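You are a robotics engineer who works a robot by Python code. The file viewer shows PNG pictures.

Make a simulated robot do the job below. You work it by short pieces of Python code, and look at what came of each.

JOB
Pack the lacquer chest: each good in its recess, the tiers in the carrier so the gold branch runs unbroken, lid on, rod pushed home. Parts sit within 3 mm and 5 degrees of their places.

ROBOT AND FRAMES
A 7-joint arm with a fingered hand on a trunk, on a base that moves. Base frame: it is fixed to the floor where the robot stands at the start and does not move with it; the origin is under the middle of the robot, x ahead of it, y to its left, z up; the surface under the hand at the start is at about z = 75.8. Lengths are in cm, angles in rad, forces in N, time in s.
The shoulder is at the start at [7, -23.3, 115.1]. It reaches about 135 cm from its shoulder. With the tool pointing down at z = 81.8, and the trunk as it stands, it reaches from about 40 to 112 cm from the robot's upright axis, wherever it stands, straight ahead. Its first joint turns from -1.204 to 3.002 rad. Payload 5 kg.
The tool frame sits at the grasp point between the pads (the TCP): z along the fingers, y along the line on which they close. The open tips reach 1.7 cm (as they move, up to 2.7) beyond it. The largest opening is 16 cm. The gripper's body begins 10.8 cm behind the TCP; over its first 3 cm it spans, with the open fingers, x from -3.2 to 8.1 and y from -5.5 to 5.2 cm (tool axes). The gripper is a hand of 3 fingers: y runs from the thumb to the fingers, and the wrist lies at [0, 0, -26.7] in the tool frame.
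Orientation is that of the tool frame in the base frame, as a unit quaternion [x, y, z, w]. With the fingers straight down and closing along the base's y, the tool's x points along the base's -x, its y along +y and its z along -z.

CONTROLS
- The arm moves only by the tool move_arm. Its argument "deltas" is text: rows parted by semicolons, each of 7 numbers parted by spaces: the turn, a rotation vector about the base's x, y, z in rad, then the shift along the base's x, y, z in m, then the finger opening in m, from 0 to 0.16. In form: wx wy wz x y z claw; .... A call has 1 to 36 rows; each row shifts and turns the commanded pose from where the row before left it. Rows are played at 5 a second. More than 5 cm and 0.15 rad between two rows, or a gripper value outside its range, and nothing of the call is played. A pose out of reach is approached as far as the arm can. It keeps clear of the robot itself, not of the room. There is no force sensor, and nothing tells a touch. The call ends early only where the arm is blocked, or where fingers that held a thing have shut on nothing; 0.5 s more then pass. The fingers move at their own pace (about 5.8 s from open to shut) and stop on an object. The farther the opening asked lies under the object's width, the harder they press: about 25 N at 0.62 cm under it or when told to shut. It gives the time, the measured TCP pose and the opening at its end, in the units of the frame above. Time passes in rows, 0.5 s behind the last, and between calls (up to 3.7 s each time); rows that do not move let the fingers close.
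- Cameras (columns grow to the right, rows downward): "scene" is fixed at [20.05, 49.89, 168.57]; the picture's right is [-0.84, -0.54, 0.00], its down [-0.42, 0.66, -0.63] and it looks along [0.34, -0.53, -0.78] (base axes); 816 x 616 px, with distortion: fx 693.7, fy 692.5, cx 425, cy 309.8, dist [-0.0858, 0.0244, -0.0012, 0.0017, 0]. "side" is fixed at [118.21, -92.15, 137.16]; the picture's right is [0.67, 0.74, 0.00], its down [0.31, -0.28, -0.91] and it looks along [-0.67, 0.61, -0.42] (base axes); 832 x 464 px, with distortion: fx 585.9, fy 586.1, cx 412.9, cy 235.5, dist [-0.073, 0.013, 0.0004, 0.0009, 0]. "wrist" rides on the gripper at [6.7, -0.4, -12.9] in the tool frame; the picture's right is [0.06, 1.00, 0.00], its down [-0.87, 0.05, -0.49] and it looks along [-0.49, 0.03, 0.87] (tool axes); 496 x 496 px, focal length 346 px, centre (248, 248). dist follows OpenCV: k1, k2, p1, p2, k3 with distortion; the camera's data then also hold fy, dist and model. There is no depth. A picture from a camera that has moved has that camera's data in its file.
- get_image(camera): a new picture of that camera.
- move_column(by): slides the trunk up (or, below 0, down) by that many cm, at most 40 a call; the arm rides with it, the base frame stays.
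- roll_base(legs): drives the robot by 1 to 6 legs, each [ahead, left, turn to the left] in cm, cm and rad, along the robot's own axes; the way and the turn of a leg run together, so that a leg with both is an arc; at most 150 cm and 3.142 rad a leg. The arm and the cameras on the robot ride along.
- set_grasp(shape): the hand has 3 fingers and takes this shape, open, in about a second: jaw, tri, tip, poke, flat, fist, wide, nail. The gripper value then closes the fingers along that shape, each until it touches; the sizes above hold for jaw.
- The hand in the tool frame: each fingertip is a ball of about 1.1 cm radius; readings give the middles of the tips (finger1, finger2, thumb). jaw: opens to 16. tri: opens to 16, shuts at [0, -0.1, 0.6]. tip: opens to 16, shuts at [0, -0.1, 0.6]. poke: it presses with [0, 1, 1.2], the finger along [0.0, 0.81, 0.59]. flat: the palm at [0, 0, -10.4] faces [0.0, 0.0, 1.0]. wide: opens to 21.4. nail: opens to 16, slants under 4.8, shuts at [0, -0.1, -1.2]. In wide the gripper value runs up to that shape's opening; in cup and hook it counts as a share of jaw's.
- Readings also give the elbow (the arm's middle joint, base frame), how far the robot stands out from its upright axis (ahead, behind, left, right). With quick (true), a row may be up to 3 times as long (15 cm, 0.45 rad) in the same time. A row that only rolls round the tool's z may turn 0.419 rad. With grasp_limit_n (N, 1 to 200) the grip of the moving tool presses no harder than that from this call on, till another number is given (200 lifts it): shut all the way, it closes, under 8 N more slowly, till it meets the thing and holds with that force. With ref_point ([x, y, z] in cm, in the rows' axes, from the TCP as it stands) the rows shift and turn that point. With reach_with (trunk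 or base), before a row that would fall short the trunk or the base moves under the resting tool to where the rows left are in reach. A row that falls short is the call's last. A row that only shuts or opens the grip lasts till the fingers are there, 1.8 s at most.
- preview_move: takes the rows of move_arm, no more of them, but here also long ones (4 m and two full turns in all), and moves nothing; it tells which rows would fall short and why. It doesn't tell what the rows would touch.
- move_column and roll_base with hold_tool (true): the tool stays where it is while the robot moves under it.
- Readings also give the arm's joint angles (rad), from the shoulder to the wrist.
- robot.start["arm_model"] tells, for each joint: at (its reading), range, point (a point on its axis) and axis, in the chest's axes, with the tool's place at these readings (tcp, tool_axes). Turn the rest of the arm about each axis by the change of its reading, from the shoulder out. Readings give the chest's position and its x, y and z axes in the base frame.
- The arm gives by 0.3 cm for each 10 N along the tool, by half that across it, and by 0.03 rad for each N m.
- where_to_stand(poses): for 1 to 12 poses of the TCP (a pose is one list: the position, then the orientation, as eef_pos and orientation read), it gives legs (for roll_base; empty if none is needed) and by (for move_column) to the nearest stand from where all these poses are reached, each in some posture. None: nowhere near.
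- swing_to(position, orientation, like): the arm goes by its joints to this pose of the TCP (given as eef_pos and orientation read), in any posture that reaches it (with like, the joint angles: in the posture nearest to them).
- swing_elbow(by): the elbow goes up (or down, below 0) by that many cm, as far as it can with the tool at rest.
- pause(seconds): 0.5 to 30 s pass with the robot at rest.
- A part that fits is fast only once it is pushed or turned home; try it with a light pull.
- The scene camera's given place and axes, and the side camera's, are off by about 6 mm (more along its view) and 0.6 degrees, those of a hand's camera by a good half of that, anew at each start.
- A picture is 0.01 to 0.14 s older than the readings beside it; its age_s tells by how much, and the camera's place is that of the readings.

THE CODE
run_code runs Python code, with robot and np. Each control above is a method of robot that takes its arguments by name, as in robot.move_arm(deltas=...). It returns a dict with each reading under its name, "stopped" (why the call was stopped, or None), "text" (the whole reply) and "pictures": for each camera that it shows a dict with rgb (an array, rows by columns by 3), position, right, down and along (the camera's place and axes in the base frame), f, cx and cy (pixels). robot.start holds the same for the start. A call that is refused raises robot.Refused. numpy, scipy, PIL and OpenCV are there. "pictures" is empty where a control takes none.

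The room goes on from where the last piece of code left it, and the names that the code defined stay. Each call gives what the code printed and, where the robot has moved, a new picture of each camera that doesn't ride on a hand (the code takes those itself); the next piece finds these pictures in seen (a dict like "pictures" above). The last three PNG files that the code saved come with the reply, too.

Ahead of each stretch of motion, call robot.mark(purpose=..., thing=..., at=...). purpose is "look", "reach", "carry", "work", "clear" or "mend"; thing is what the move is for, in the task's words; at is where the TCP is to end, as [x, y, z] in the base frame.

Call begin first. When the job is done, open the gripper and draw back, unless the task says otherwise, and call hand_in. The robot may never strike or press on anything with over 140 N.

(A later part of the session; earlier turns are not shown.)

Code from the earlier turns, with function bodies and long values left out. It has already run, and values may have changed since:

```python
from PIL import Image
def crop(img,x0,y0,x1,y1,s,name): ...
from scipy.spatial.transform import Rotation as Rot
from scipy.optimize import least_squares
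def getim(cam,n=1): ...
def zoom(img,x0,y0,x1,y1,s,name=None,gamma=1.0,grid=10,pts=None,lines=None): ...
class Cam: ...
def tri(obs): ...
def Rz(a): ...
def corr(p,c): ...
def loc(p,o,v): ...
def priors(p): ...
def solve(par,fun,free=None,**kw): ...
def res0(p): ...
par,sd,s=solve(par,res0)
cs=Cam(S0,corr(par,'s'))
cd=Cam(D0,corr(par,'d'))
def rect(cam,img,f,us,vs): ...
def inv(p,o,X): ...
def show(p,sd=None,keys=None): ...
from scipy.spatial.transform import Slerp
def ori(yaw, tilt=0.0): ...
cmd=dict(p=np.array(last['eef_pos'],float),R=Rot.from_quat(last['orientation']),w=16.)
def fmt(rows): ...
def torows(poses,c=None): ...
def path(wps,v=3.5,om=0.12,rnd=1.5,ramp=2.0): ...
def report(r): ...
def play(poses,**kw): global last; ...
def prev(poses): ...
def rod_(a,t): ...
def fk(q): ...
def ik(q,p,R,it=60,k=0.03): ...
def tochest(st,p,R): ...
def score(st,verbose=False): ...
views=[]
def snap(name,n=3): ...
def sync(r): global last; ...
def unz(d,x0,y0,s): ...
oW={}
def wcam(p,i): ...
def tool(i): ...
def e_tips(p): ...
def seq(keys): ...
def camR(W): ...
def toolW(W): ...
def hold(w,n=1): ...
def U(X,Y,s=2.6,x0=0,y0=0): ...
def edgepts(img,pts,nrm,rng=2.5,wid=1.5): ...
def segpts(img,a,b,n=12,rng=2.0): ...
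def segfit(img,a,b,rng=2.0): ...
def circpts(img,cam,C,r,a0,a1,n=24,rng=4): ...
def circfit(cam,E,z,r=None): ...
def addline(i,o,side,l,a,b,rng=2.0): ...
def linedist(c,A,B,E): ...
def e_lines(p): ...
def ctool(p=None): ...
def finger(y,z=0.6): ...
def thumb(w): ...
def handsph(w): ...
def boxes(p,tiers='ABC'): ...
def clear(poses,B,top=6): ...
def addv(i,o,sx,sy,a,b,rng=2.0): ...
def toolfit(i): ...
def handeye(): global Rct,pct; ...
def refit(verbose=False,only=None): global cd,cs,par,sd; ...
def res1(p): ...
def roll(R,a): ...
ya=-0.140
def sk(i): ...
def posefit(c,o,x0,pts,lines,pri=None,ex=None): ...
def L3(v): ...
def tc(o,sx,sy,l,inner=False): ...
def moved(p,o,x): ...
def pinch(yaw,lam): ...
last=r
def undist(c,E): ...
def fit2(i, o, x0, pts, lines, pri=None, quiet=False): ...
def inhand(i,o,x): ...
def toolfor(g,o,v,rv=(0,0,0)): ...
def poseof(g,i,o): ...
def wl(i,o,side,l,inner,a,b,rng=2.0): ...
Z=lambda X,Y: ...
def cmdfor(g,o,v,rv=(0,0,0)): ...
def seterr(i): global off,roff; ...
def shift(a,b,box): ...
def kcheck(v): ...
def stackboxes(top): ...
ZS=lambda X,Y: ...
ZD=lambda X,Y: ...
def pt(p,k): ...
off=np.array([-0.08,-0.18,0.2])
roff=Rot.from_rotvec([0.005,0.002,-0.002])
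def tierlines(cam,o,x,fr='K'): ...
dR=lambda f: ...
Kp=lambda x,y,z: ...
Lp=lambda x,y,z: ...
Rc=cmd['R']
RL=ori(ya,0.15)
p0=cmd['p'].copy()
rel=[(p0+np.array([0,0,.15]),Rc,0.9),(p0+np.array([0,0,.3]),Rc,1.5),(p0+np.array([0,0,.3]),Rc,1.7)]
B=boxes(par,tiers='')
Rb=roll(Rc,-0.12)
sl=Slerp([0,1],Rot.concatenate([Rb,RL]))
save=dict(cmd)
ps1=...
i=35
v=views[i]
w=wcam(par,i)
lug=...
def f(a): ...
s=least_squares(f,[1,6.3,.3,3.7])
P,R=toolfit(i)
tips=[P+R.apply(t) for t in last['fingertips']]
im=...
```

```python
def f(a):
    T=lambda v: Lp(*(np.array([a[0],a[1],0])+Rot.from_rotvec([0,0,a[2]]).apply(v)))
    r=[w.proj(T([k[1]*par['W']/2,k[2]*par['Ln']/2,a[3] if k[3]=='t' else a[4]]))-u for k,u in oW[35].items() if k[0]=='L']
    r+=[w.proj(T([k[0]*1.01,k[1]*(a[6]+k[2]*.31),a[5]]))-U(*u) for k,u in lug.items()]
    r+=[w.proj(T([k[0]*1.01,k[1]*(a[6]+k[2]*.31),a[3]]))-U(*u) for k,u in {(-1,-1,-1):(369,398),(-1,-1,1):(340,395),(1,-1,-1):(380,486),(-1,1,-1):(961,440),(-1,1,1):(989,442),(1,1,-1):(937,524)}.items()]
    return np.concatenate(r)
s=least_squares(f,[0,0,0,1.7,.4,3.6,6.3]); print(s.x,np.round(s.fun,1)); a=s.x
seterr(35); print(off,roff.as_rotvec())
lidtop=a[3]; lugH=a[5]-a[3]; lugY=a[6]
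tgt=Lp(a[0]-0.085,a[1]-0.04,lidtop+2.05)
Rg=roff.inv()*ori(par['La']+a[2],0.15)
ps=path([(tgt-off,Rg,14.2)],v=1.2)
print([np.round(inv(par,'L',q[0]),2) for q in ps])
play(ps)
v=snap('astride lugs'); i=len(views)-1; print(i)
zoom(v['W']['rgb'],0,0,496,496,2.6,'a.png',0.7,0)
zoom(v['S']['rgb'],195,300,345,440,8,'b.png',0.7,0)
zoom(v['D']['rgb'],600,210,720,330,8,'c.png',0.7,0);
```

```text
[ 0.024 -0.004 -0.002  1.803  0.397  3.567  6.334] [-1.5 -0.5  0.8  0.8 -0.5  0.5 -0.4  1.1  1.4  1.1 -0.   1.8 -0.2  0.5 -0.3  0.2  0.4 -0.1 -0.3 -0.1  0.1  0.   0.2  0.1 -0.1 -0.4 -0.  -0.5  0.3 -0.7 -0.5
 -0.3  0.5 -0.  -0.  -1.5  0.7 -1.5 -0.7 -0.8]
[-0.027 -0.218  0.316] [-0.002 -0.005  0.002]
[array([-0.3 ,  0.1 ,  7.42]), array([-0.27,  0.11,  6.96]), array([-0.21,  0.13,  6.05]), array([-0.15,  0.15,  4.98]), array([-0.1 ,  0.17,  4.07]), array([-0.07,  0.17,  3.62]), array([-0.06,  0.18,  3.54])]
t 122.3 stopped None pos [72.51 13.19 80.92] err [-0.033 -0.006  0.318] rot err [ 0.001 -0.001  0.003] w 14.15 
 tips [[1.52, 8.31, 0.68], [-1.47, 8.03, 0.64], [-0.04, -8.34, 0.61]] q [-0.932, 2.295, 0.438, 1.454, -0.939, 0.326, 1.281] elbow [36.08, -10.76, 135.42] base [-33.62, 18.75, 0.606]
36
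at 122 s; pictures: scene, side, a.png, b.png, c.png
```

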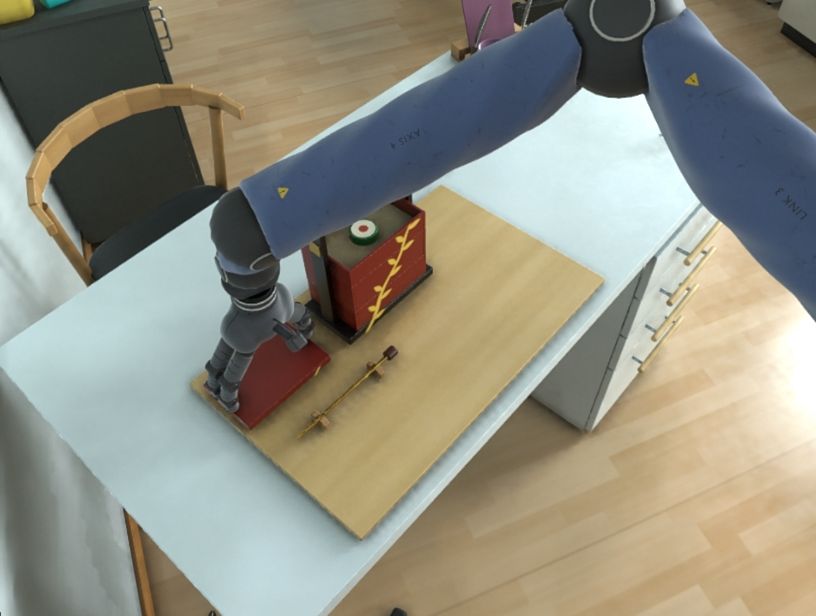

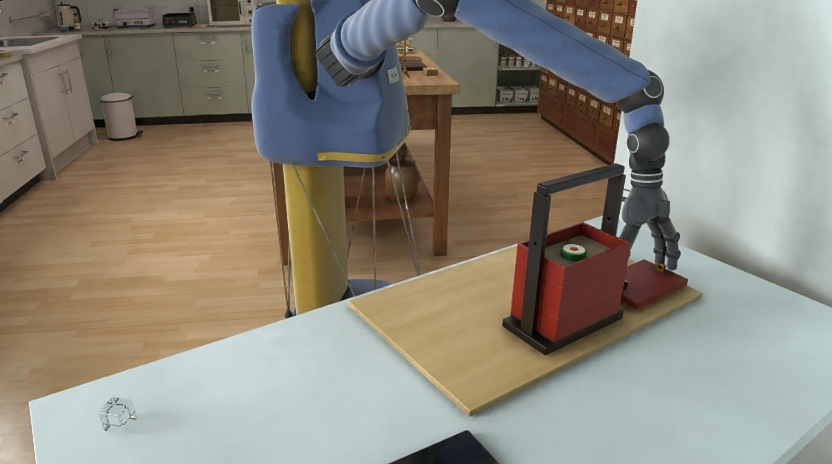

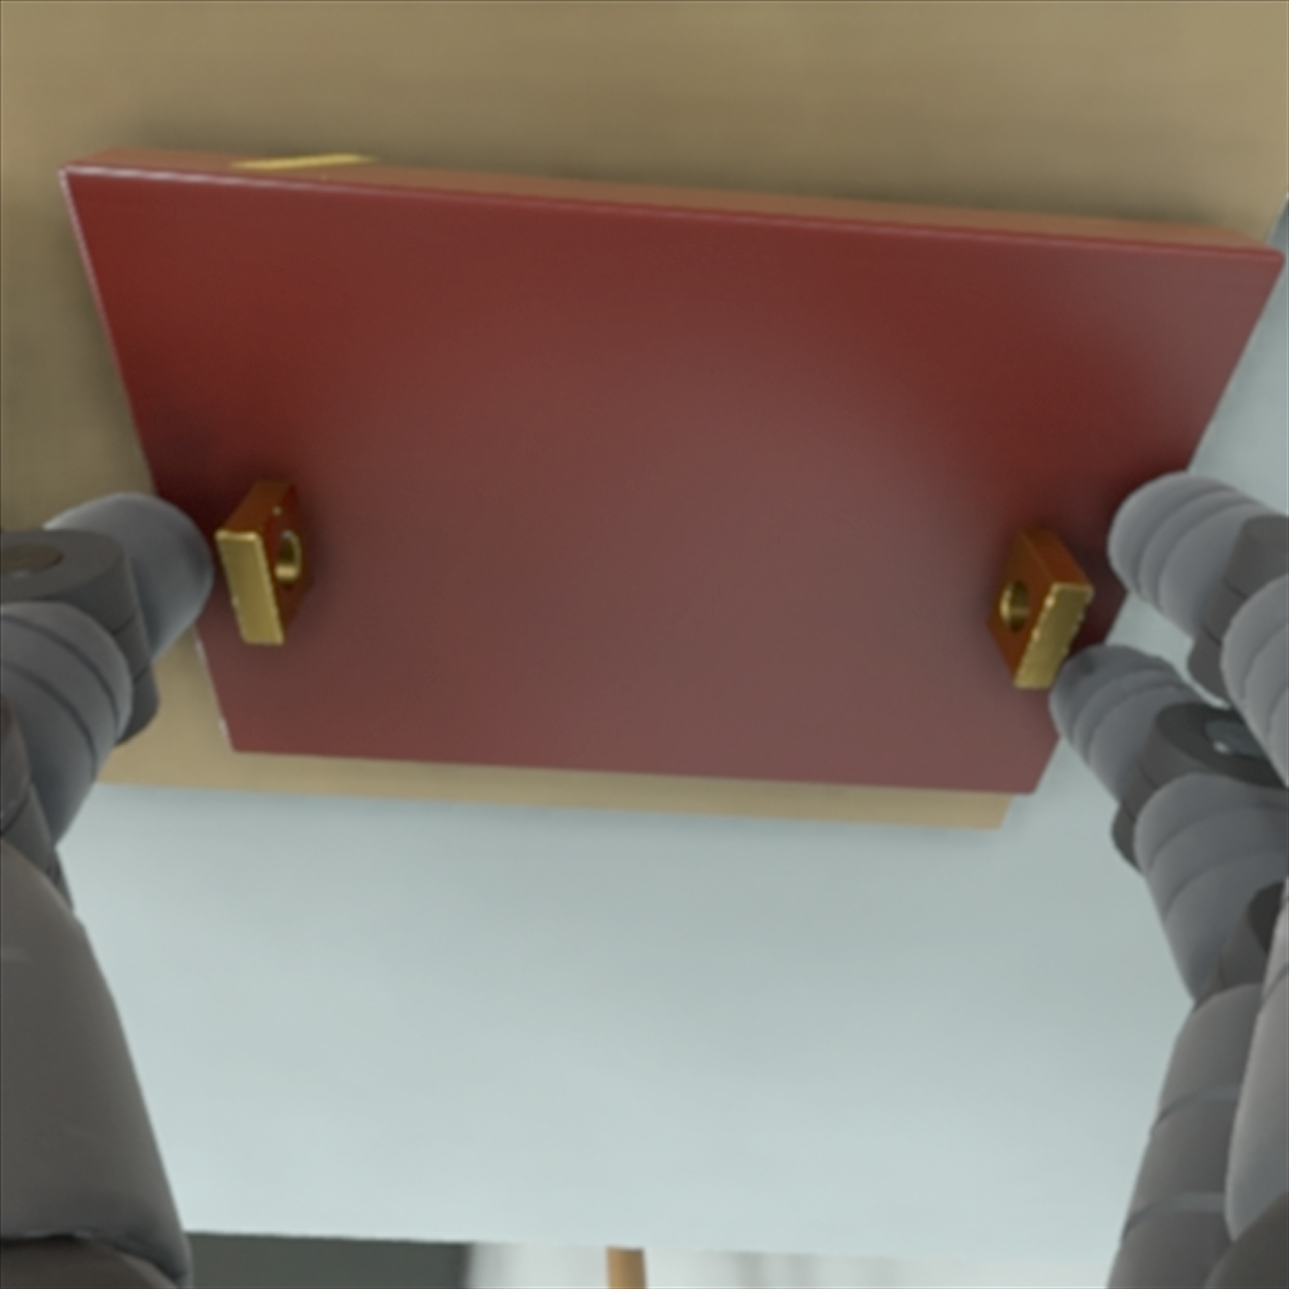

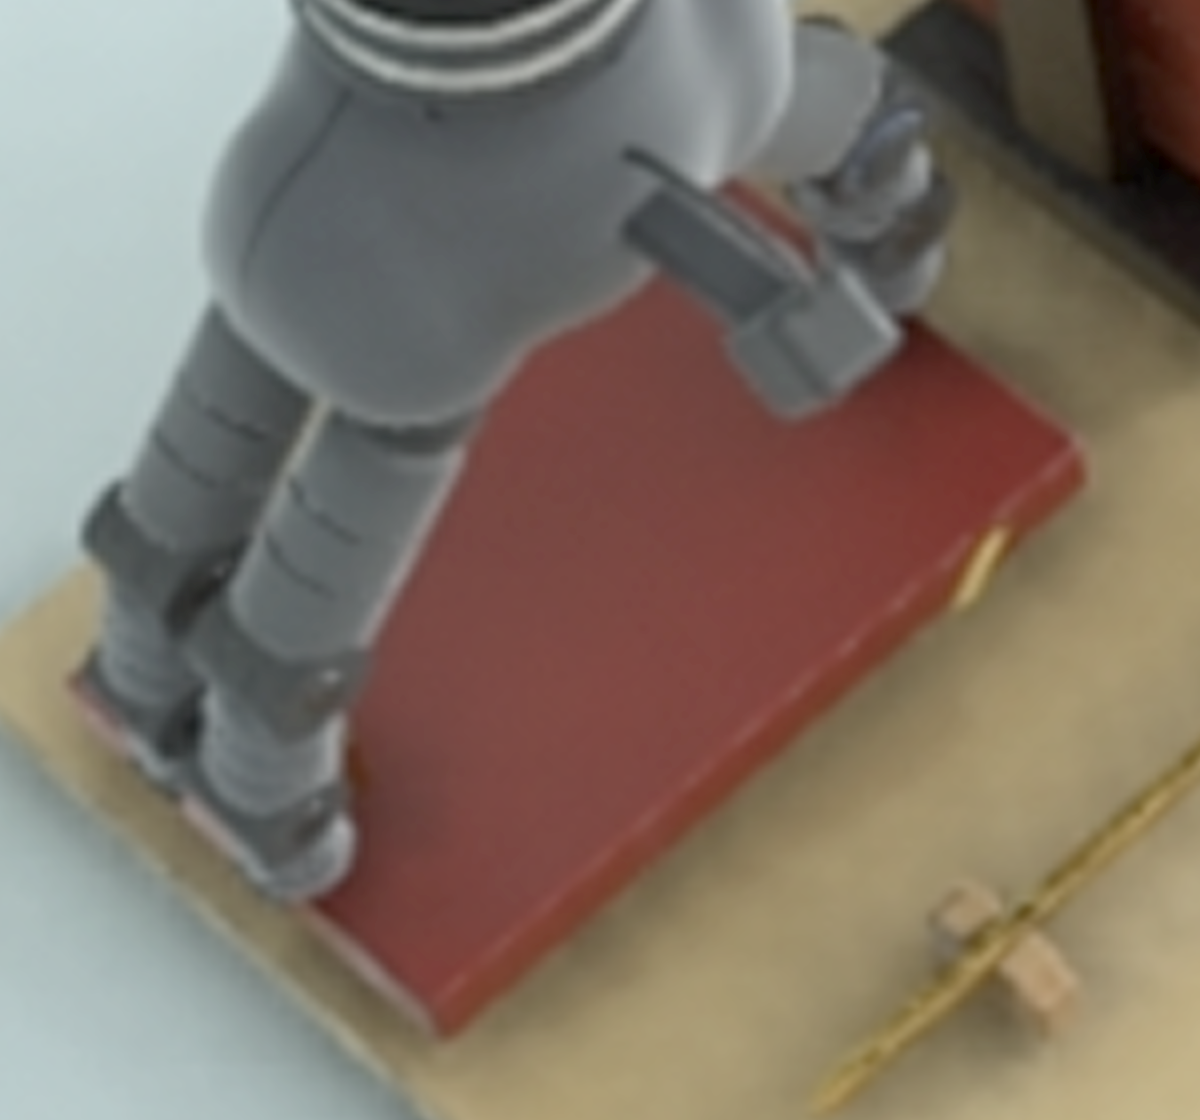

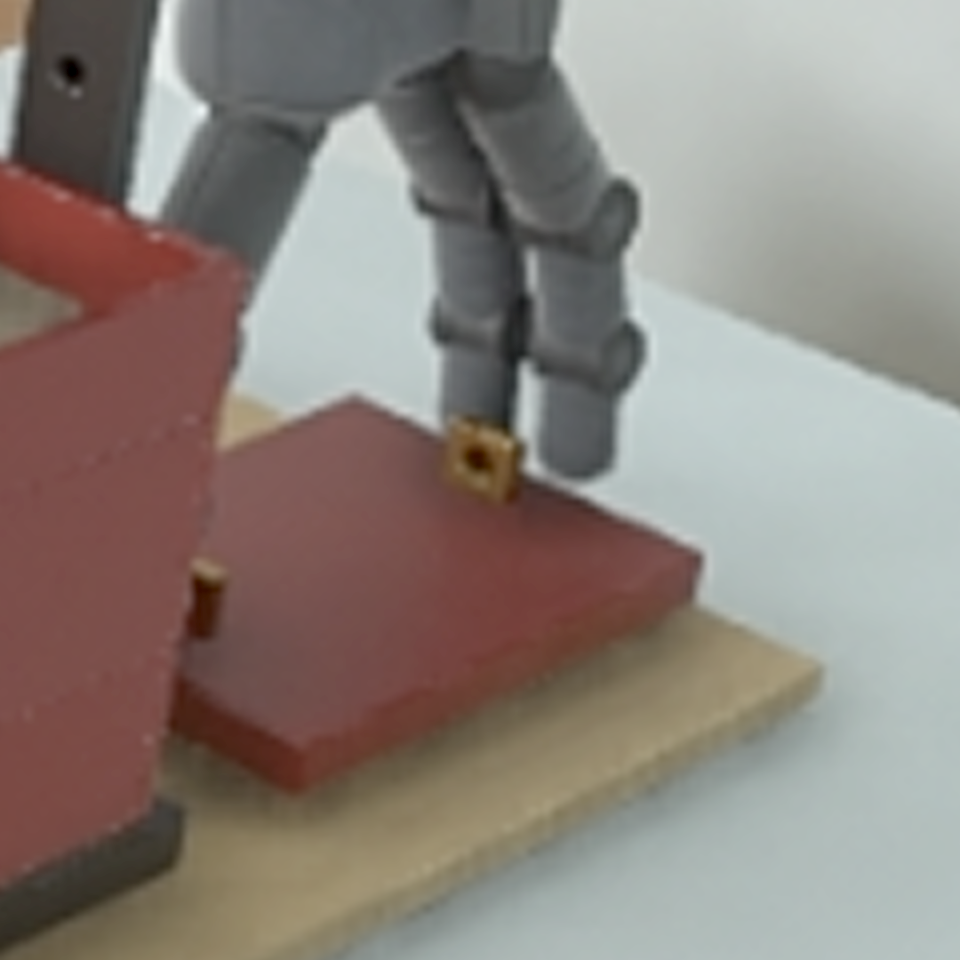

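```python
def lidpt(k,d):
    # lid frame: origin at the centre of the top face.  d: hL,lugH,lugY,holeZ,hw,ht
    if k[0]=='c': return np.array([k[1]*par['W']/2,k[2]*par['Ln']/2,0 if k[3]=='t' else -d[0]])
    if k[0]=='l': return np.array([k[1]*d[4],k[2]*(d[2]+k[3]*d[5]),d[1] if k[4]=='t' else 0])
    if k[0]=='h': return np.array([0,k[1]*(d[2]+k[2]*d[5]),d[3]])
LO={35:{**{('c',*k[1:]):u for k,u in oW[35].items() if k[0]=='L'},**{('l',*k,'t'):U(*u) for k,u in lug.items()},('h',-1,-1):U(365,460),('h',1,-1):U(958,502)}}
LO[36]={k:U(*u) for k,u in {('c',-1,-1,'t'):(60,168),('c',-1,1,'t'):(1287,254),('c',1,1,'t'):(1033,795),('c',1,-1,'t'):(232,751),('c',-1,-1,'b'):(112,147),('c',-1,1,'b'):(1226,226),
('l',-1,-1,1,'t'):(215,529),('l',-1,-1,-1,'t'):(261,532),('l',1,-1,1,'t'):(241,642),('l',1,-1,-1,'t'):(282,644),('l',-1,-1,1,'b'):(256,480),('l',-1,-1,-1,'b'):(296,483),('l',1,-1,-1,'b'):(312,592),
('l',-1,1,-1,'t'):(1051,583),('l',-1,1,1,'t'):(1094,586),('l',1,1,-1,'t'):(1013,686),('l',1,1,1,'t'):(1050,689),('l',-1,1,-1,'b'):(1017,529),('l',-1,1,1,'b'):(1055,531),('l',1,1,-1,'b'):(987,628),('h',-1,-1):(291,558),('h',1,-1):(1016,605)}.items()}
ct=ctool()
def x0for(i):
    P,R=toolfit(i); return np.r_[R.inv().apply(Lp(0,0,1.72)-P),(R.inv()*Rot.from_rotvec([0,0,par['La']])).as_rotvec()]
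for k in sk(36): par.setdefault(k,0.)
def f(a):
    r=[]
    for n,i in enumerate((35,36)):
        x=a[6+6*n:12+6*n]; r+=[ct.proj(x[:3]+Rot.from_rotvec(x[3:]).apply(lidpt(k,a[:6])))-u for k,u in LO[i].items()]
    return np.concatenate(r)
s=least_squares(f,np.r_[1.3,1.9,6.3,1.0,1.0,.31,x0for(35),x0for(36)],loss='soft_l1'); LD=s.x[:6]; print(LD,np.round(s.fun,1))
x=s.x[12:]; Q=Rot.from_rotvec(x[3:]); g36=(x[:3],Q)
print('TCP in lid',Q.inv().apply(-x[:3]))
for t in [[1.5,8.15,.63],[-1.5,8.15,.63],[0,-8.33,.52]]: print(Q.inv().apply(np.array(t)-x[:3]))
x=s.x[6:12]; print('TCP in lid 35',Rot.from_rotvec(x[3:]).inv().apply(-x[:3]), inv(par,'L',toolfit(35)[0]), inv(par,'L',toolfit(36)[0]))
```

```text
[1.598 1.757 6.341 0.853 1.022 0.318] [-1.8 -0.2  1.6  0.5 -0.3  0.   0.4  0.1  2.9  0.4 -0.7  0.4 -0.5  0.2 -0.4 -0.   0.4 -0.2 -0.1 -0.2 -0.  -0.1  0.5  0.  -0.3 -0.3  0.1 -0.3  0.1  0.2 -0.
 -0.8 -0.9  0.4  0.3  2.1  0.2  1.5 -0.7  1.7  1.1  1.   1.4  2.4 -0.2  0.8 -1.2  0.7  0.6 -0.5  0.1 -0.3  0.2 -1.  -0.1 -1.2  1.1 -3.2  1.1 -0.1  0.3 -0.2
 -0.3 -0.2 -0.  -0.5  0.1 -1.3 -0.2 -1.1 -2.  -1.6 -0.6  0.8 -0.7 -0.3]
TCP in lid [-0.096  0.015  1.993]
[-1.516  8.165  1.197]
[1.454 8.172 1.622]
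[ 0.002 -8.312  1.437]
TCP in lid 35 [-0.366 -0.071  6.022] [-0.296 -0.12   7.816] [0.011 0.005 3.801]
at 122 s; pictures: none, as the robot has not moved
```

```python
p0=cmd['p'].copy(); R_=cmd['R']
ps=[(p0+[0,0,-.1],R_,13.8),(p0+[0,0,-.17],R_,13.4),(p0+[0,0,-.17],R_,12.0),(p0+[0,0,-.17],R_,12.0)]
play(ps,grasp_limit_n=14)
v=snap('lid gripped'); i=len(views)-1; print(i)
zoom(v['W']['rgb'],0,0,496,496,2.6,'a.png',0.7,0)
zoom(v['D']['rgb'],600,210,720,330,8,'c.png',0.7,0);
```

```text
t 123.6 stopped None pos [72.36 13.09 80.73] err [-0.183 -0.106  0.298] rot err [ 0.005 -0.004  0.003] w 13.44 
 tips [[1.56, 7.85, 0.68], [-1.47, 7.41, 0.79], [-0.01, -7.62, 0.59]] q [-0.932, 2.293, 0.44, 1.456, -0.937, 0.325, 1.283] elbow [35.78, -10.8, 135.24] base [-33.62, 18.75, 0.606]
37
at 124 s; pictures: scene, side, a.png, c.png
```

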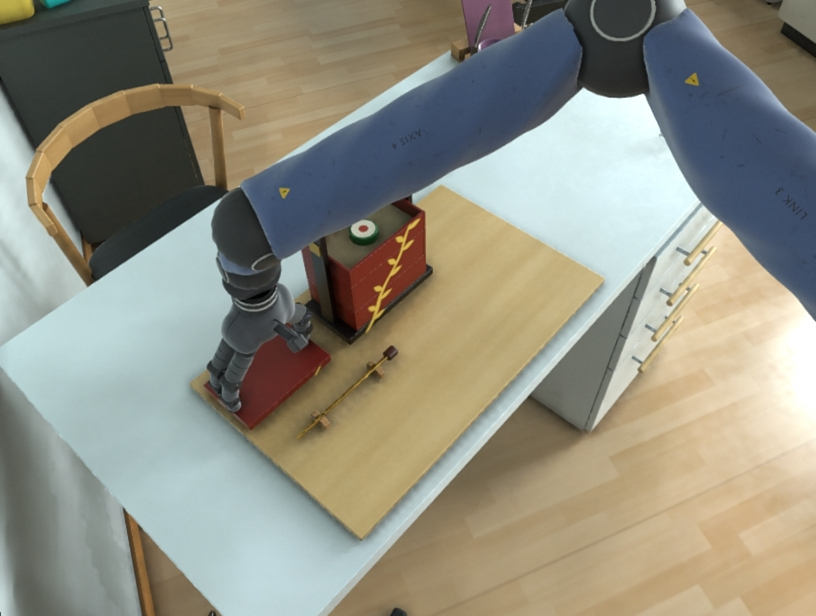

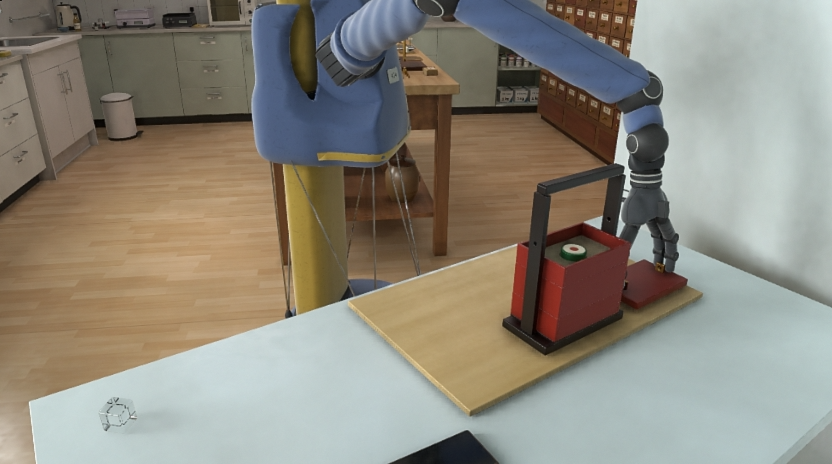

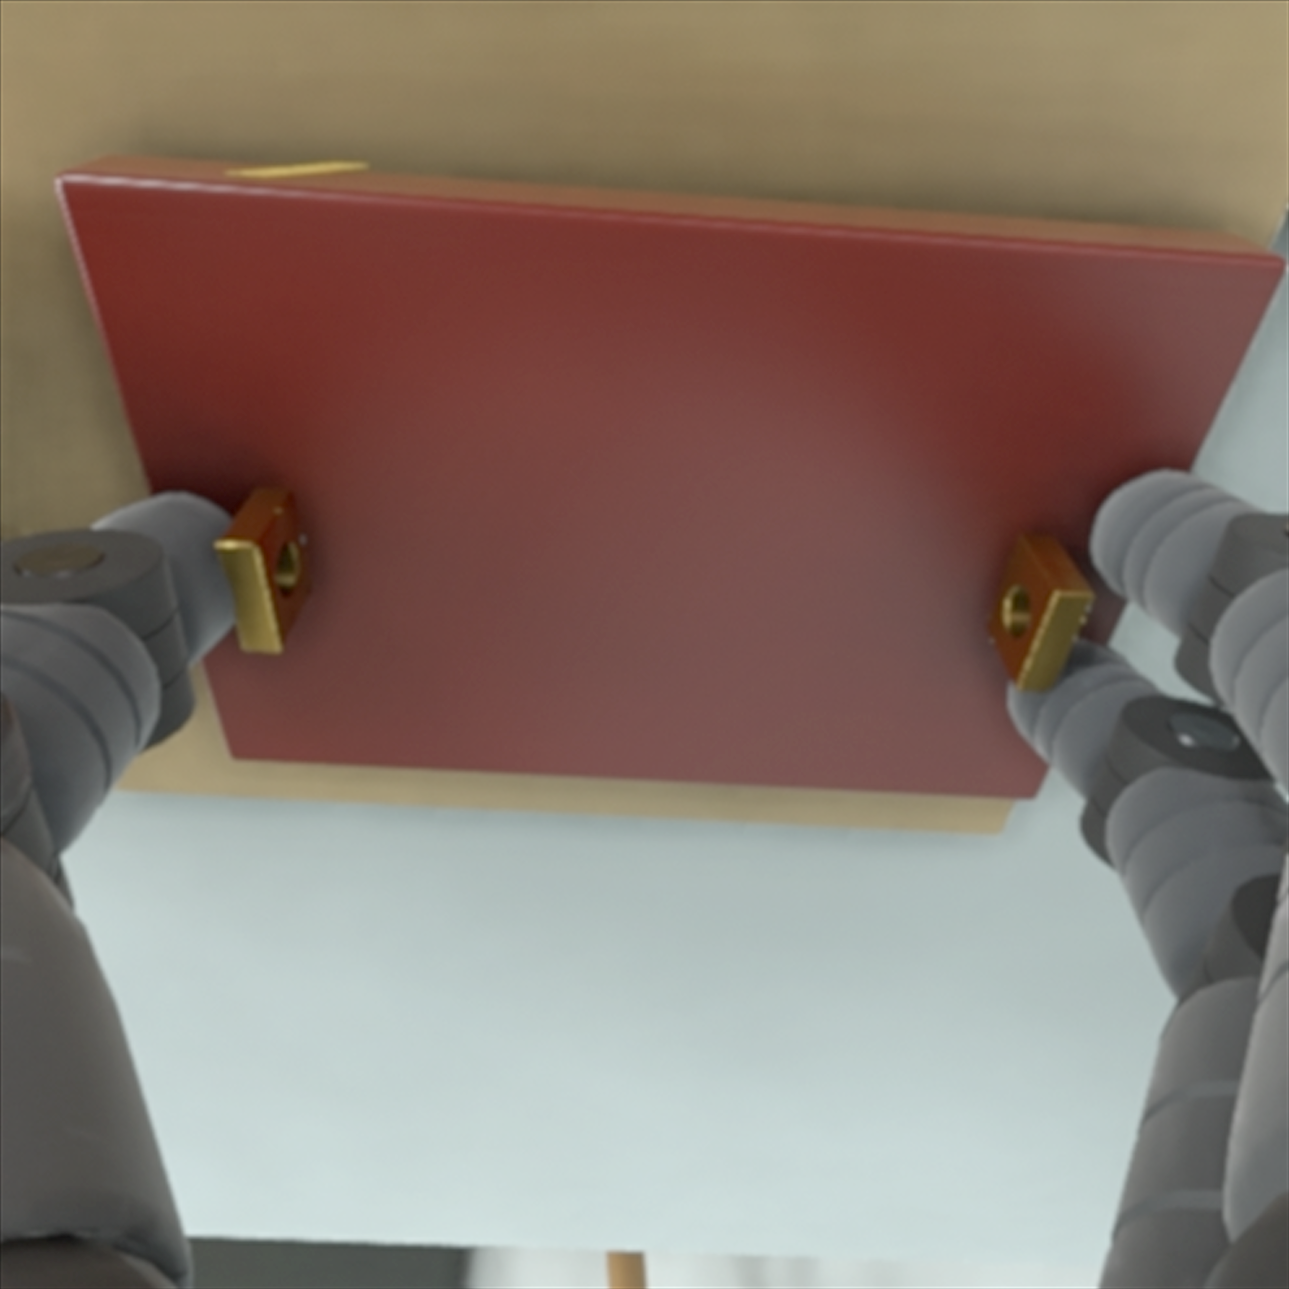

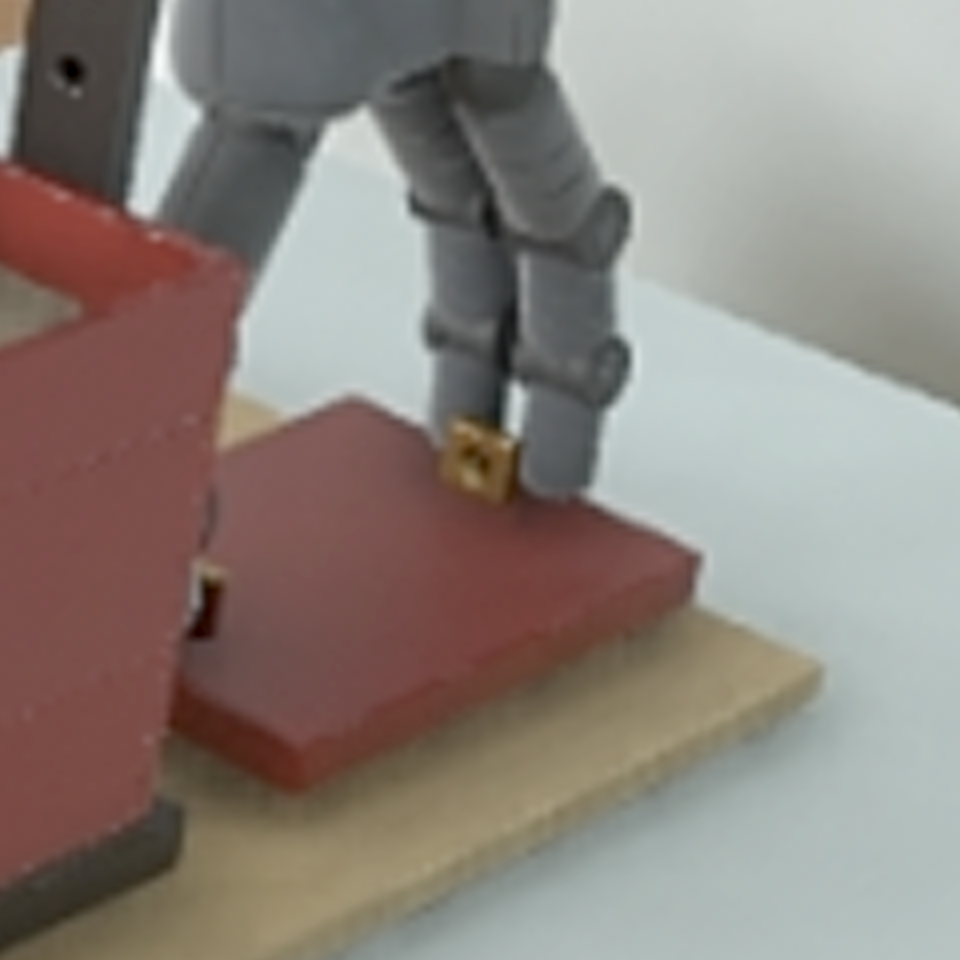

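```python
robot.mark(purpose='carry',thing='lid',at=[float(a) for a in Kp(-3.7,0,19.8)])
p0=cmd['p'].copy()
ps=[(p0+L3([-dx,0,dz]),R_,12.0) for dx,dz in ((0,.15),(0,.35),(0,.65),(.05,1.1),(.15,1.7),(.3,2.3))]
play(ps,grasp_limit_n=14)
v=snap('lid lifted'); i=len(views)-1; print(i)
zoom(v['W']['rgb'],0,0,496,496,2.6,'a.png',0.7,0)
zoom(v['D']['rgb'],600,210,720,330,8,'c.png',0.7,0);
```

```text
t 125.1 stopped None pos [72.32 13.2  83.04] err [ 0.074 -0.038  0.308] rot err [ 0.004 -0.006  0.005] w 13.45 
 tips [[1.56, 7.85, 0.68], [-1.47, 7.41, 0.79], [-0.01, -7.62, 0.59]] q [-0.897, 2.297, 0.435, 1.466, -0.963, 0.339, 1.278] elbow [35.15, -10.89, 136.5] base [-33.62, 18.75, 0.606]
38
at 125 s; pictures: scene, side, a.png, c.png
```

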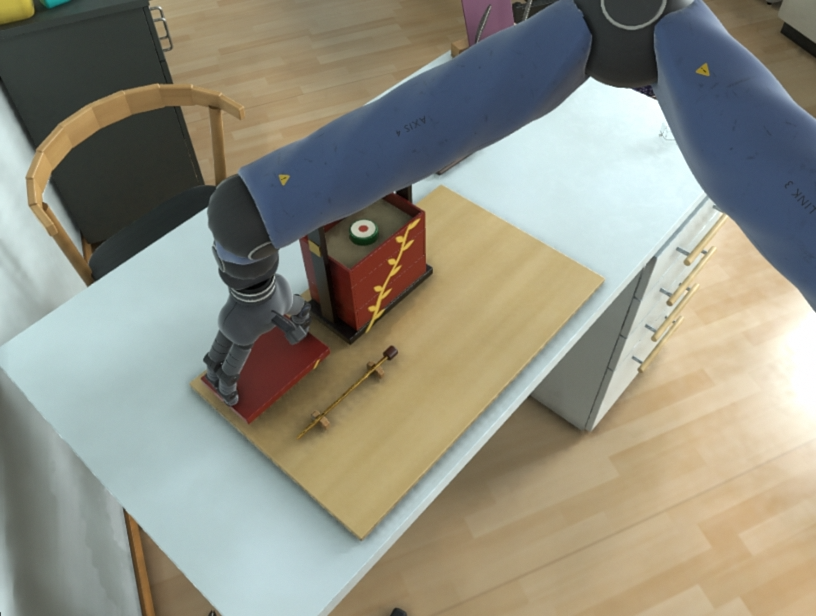

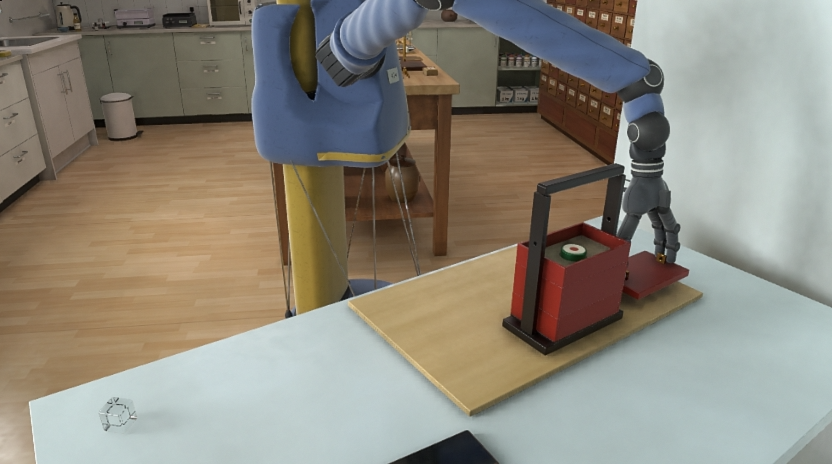

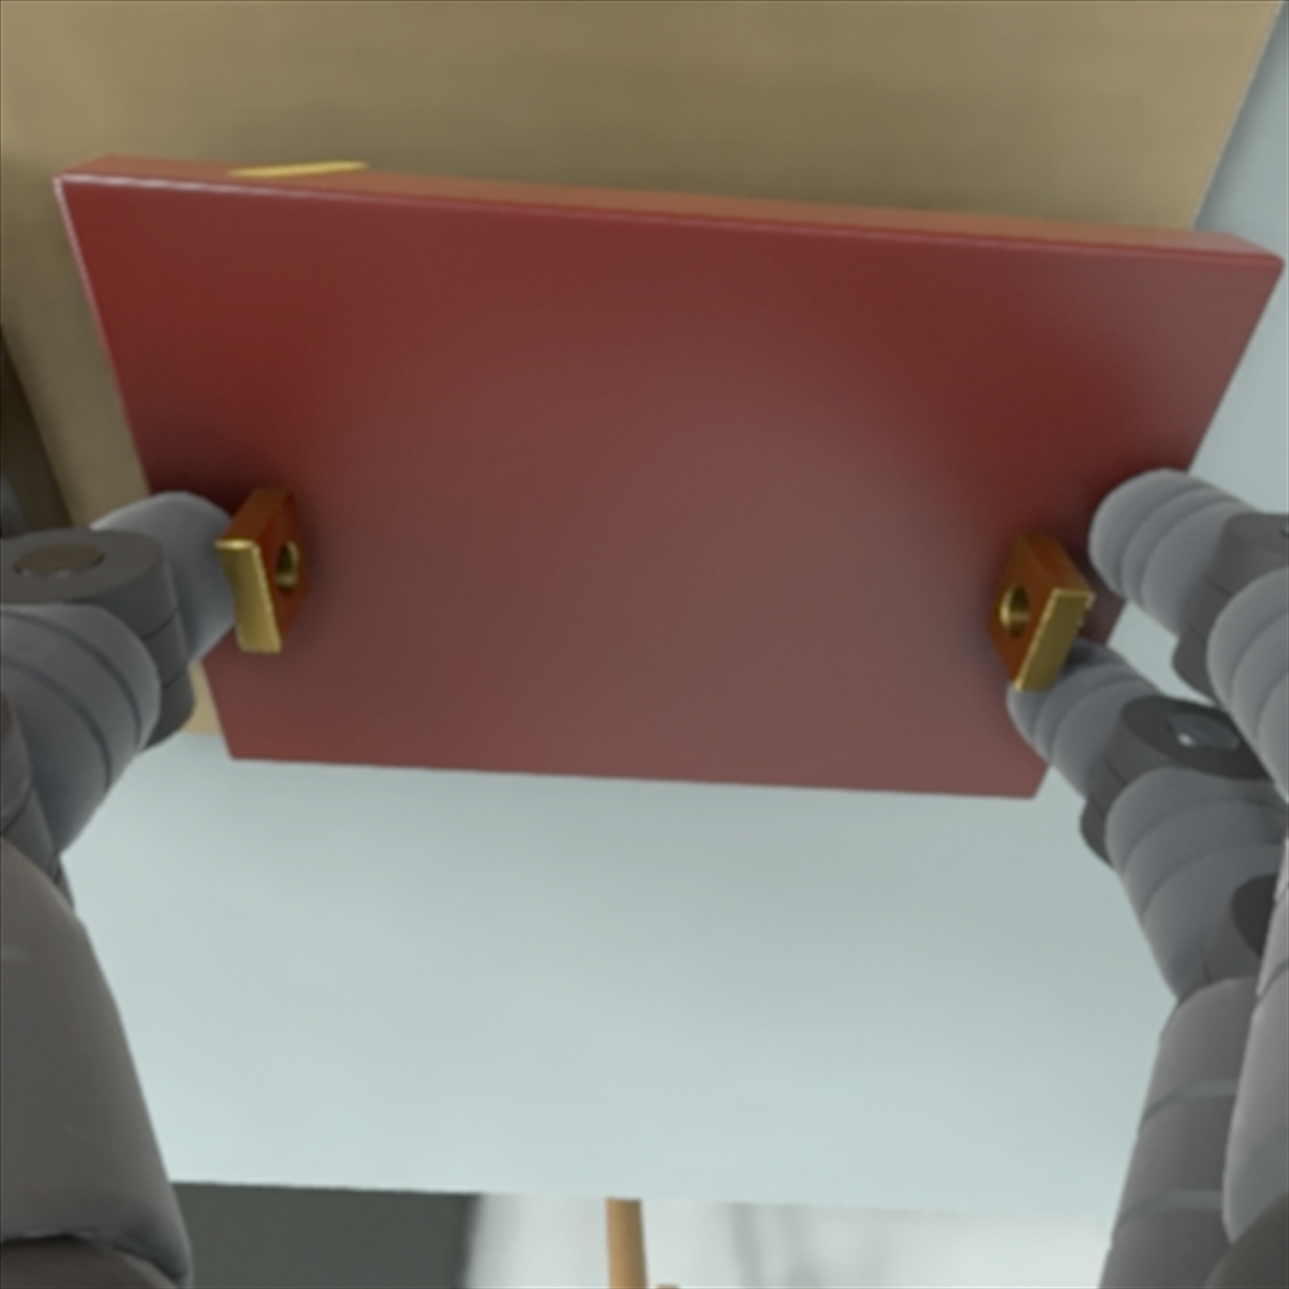

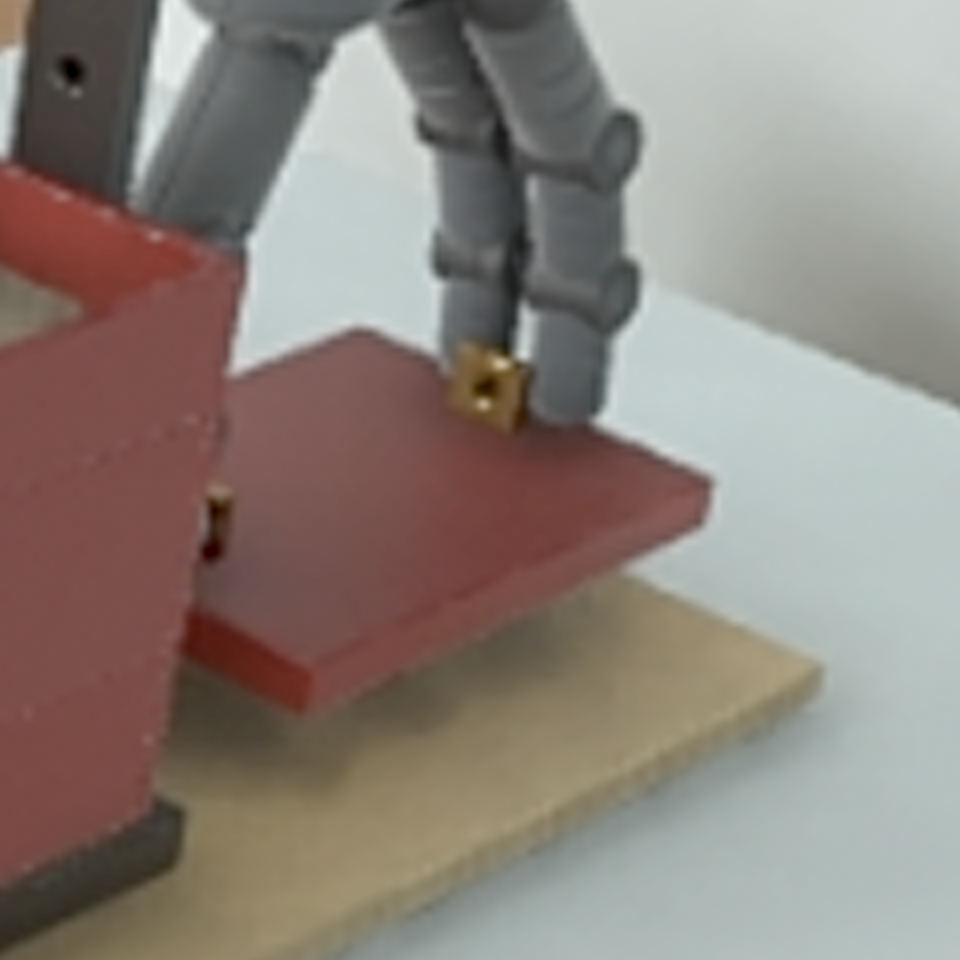

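```python
LD[0]=1.33
def lidfit(obs,x0):
    f=lambda x: np.concatenate([(ct.proj(x[:3]+Rot.from_rotvec(x[3:]).apply(lidpt(k,LD)))-u) for k,u in obs.items()])
    s=least_squares(f,x0,loss='soft_l1'); print(np.round(s.fun,1)); return s.x[:3],Rot.from_rotvec(s.x[3:])
LO[38]={k:U(*u) for k,u in {('c',-1,-1,'t'):(54,178),('c',-1,1,'t'):(1286,261),('c',1,1,'t'):(1035,798),('c',1,-1,'t'):(229,758),
('l',-1,-1,1,'t'):(215,541),('l',-1,-1,-1,'t'):(259,543),('l',1,-1,1,'t'):(241,651),('l',1,-1,-1,'t'):(280,653),
('l',-1,1,-1,'t'):(1052,590),('l',-1,1,1,'t'):(1094,592),('l',1,1,-1,'t'):(1013,688),('l',1,1,1,'t'):(1051,691),('h',-1,-1):(290,567),('h',1,-1):(1016,611)}.items()}
gL=lidfit(LO[38],np.r_[g36[0],g36[1].as_rotvec()])
for j in (37,38):
    for k,k0 in zip(sk(j),sk(35)): par[k]=par[k0]
print(poseof(gL,37,'L'),poseof(gL,38,'K'))
off=np.array([-0.02,-0.18,0.27]); roff=Rot.from_rotvec([0.003,-0.003,0.002])
wps=[(*cmdfor(gL,'K',v_[:3]),12.0,v_[3]) for v_ in [(-5,22.8,13.5,2.6),(-9.0,20.0,20.2,2.8),(-9.6,8,20.5,2.8),(-8.7,0.6,19.9,2.4),(-7.6,0.06,19.5,1.2)]]
ps=path(wps)
B=boxes(par,tiers=''); B.update(stackboxes(16.3))
clear(ps,B)
def objclear(poses,g,Pts,B,r=0):
    best={}
    for j,(q,Q,w_) in enumerate(poses):
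        X=q+off+(roff*Q).apply(g[0]+g[1].apply(Pts))
        for n,(c,a,h) in B.items():
            d=np.abs((X-c)@Rz(a))-h; d=np.linalg.norm(np.maximum(d,0),axis=1)+np.minimum(d.max(1),0)-r
            if n not in best or d.min()<best[n][0]: best[n]=(round(float(d.min()),2),j)
    print(sorted(best.items(),key=lambda x:x[1][0])[:6]); return min(b[0] for b in best.values())
LP=np.array([[x,y,z] for x in np.linspace(-5.45,5.45,23) for y in np.linspace(-8.44,8.44,35) for z in (0,-1.8)])
m=objclear(ps,gL,LP,B); prev(ps)
if m>0.5:
    play(ps,grasp_limit_n=14)
    v=snap('lid before posts'); i=len(views)-1; print(i); kcheck(v)
    zoom(v['W']['rgb'],0,0,496,496,2.6,'a.png',0.7,0)
    zoom(v['S']['rgb'],280,170,460,340,7,'b.png',0.7,0)
    zoom(v['D']['rgb'],480,180,640,320,8,'c.png',0.7,0);
```

```text
[-0.3  0.3  0.6  1.2 -0.7  0.6  0.7  1.2 -0.4 -0.1 -0.6  0.   0.7 -0.7  1.  -0.7  0.8 -0.8  0.3 -0.7 -0.2  0.6 -0.4  0.2 -0.4  0.4 -0.7 -1.1]
[ 0.002 -0.124  1.814 -0.004  0.005 -0.001] [-0.159 23.044  4.084 -0.007  0.003  0.002]
19 rows [('Sx-1', (3.55, 18, [-1.5, 7.0, 0.6])), ('Sy1', (3.6, 18, [-1.5, 7.0, 0.6])), ('Sy-1', (3.83, 18, [0.0, -7.2, 0.5])), ('post1', (3.94, 18, [-1.5, 7.0, 0.6])), ('mat', (4.01, 0, [1.5, 7.0, 0.6])), ('bar', (4.99, 18, [-1.5, 7.4, -5.4]))]
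[('post1', (0.76, 18)), ('post-1', (0.79, 18)), ('Sx-1', (1.4, 18)), ('Sy-1', (1.4, 18)), ('Sy1', (1.4, 18)), ('mat', (2.34, 0))]
every row is in reach
fingertips at the last pose, as now bent (base frame): [[61.4, -0.7, 97.7], [64.3, -1.6, 98.0], [60.7, -16.3, 97.9]]
t 129.3 stopped None pos [61.71 -8.71 98.4 ] err [ 0.006 -0.182  0.175] rot err [-0.001 -0.001  0.005] w 13.45 
 tips [[1.56, 7.85, 0.68], [-1.47, 7.41, 0.79], [-0.01, -7.62, 0.59]] q [-0.168, 2.093, -0.002, 1.714, -1.213, 0.351, 1.038] elbow [20.24, -31.27, 141.95] base [-33.62, 18.75, 0.605]
39
carrier shift px (array([-0.03, -0.05]), 0.987) (array([-0.01, -0.09]), 0.999) (array([ 0.25, -0.05]), 0.984) (array([ 0.08, -0.34]), 0.988)
at 129 s; pictures: scene, side, a.png, b.png, c.png
```

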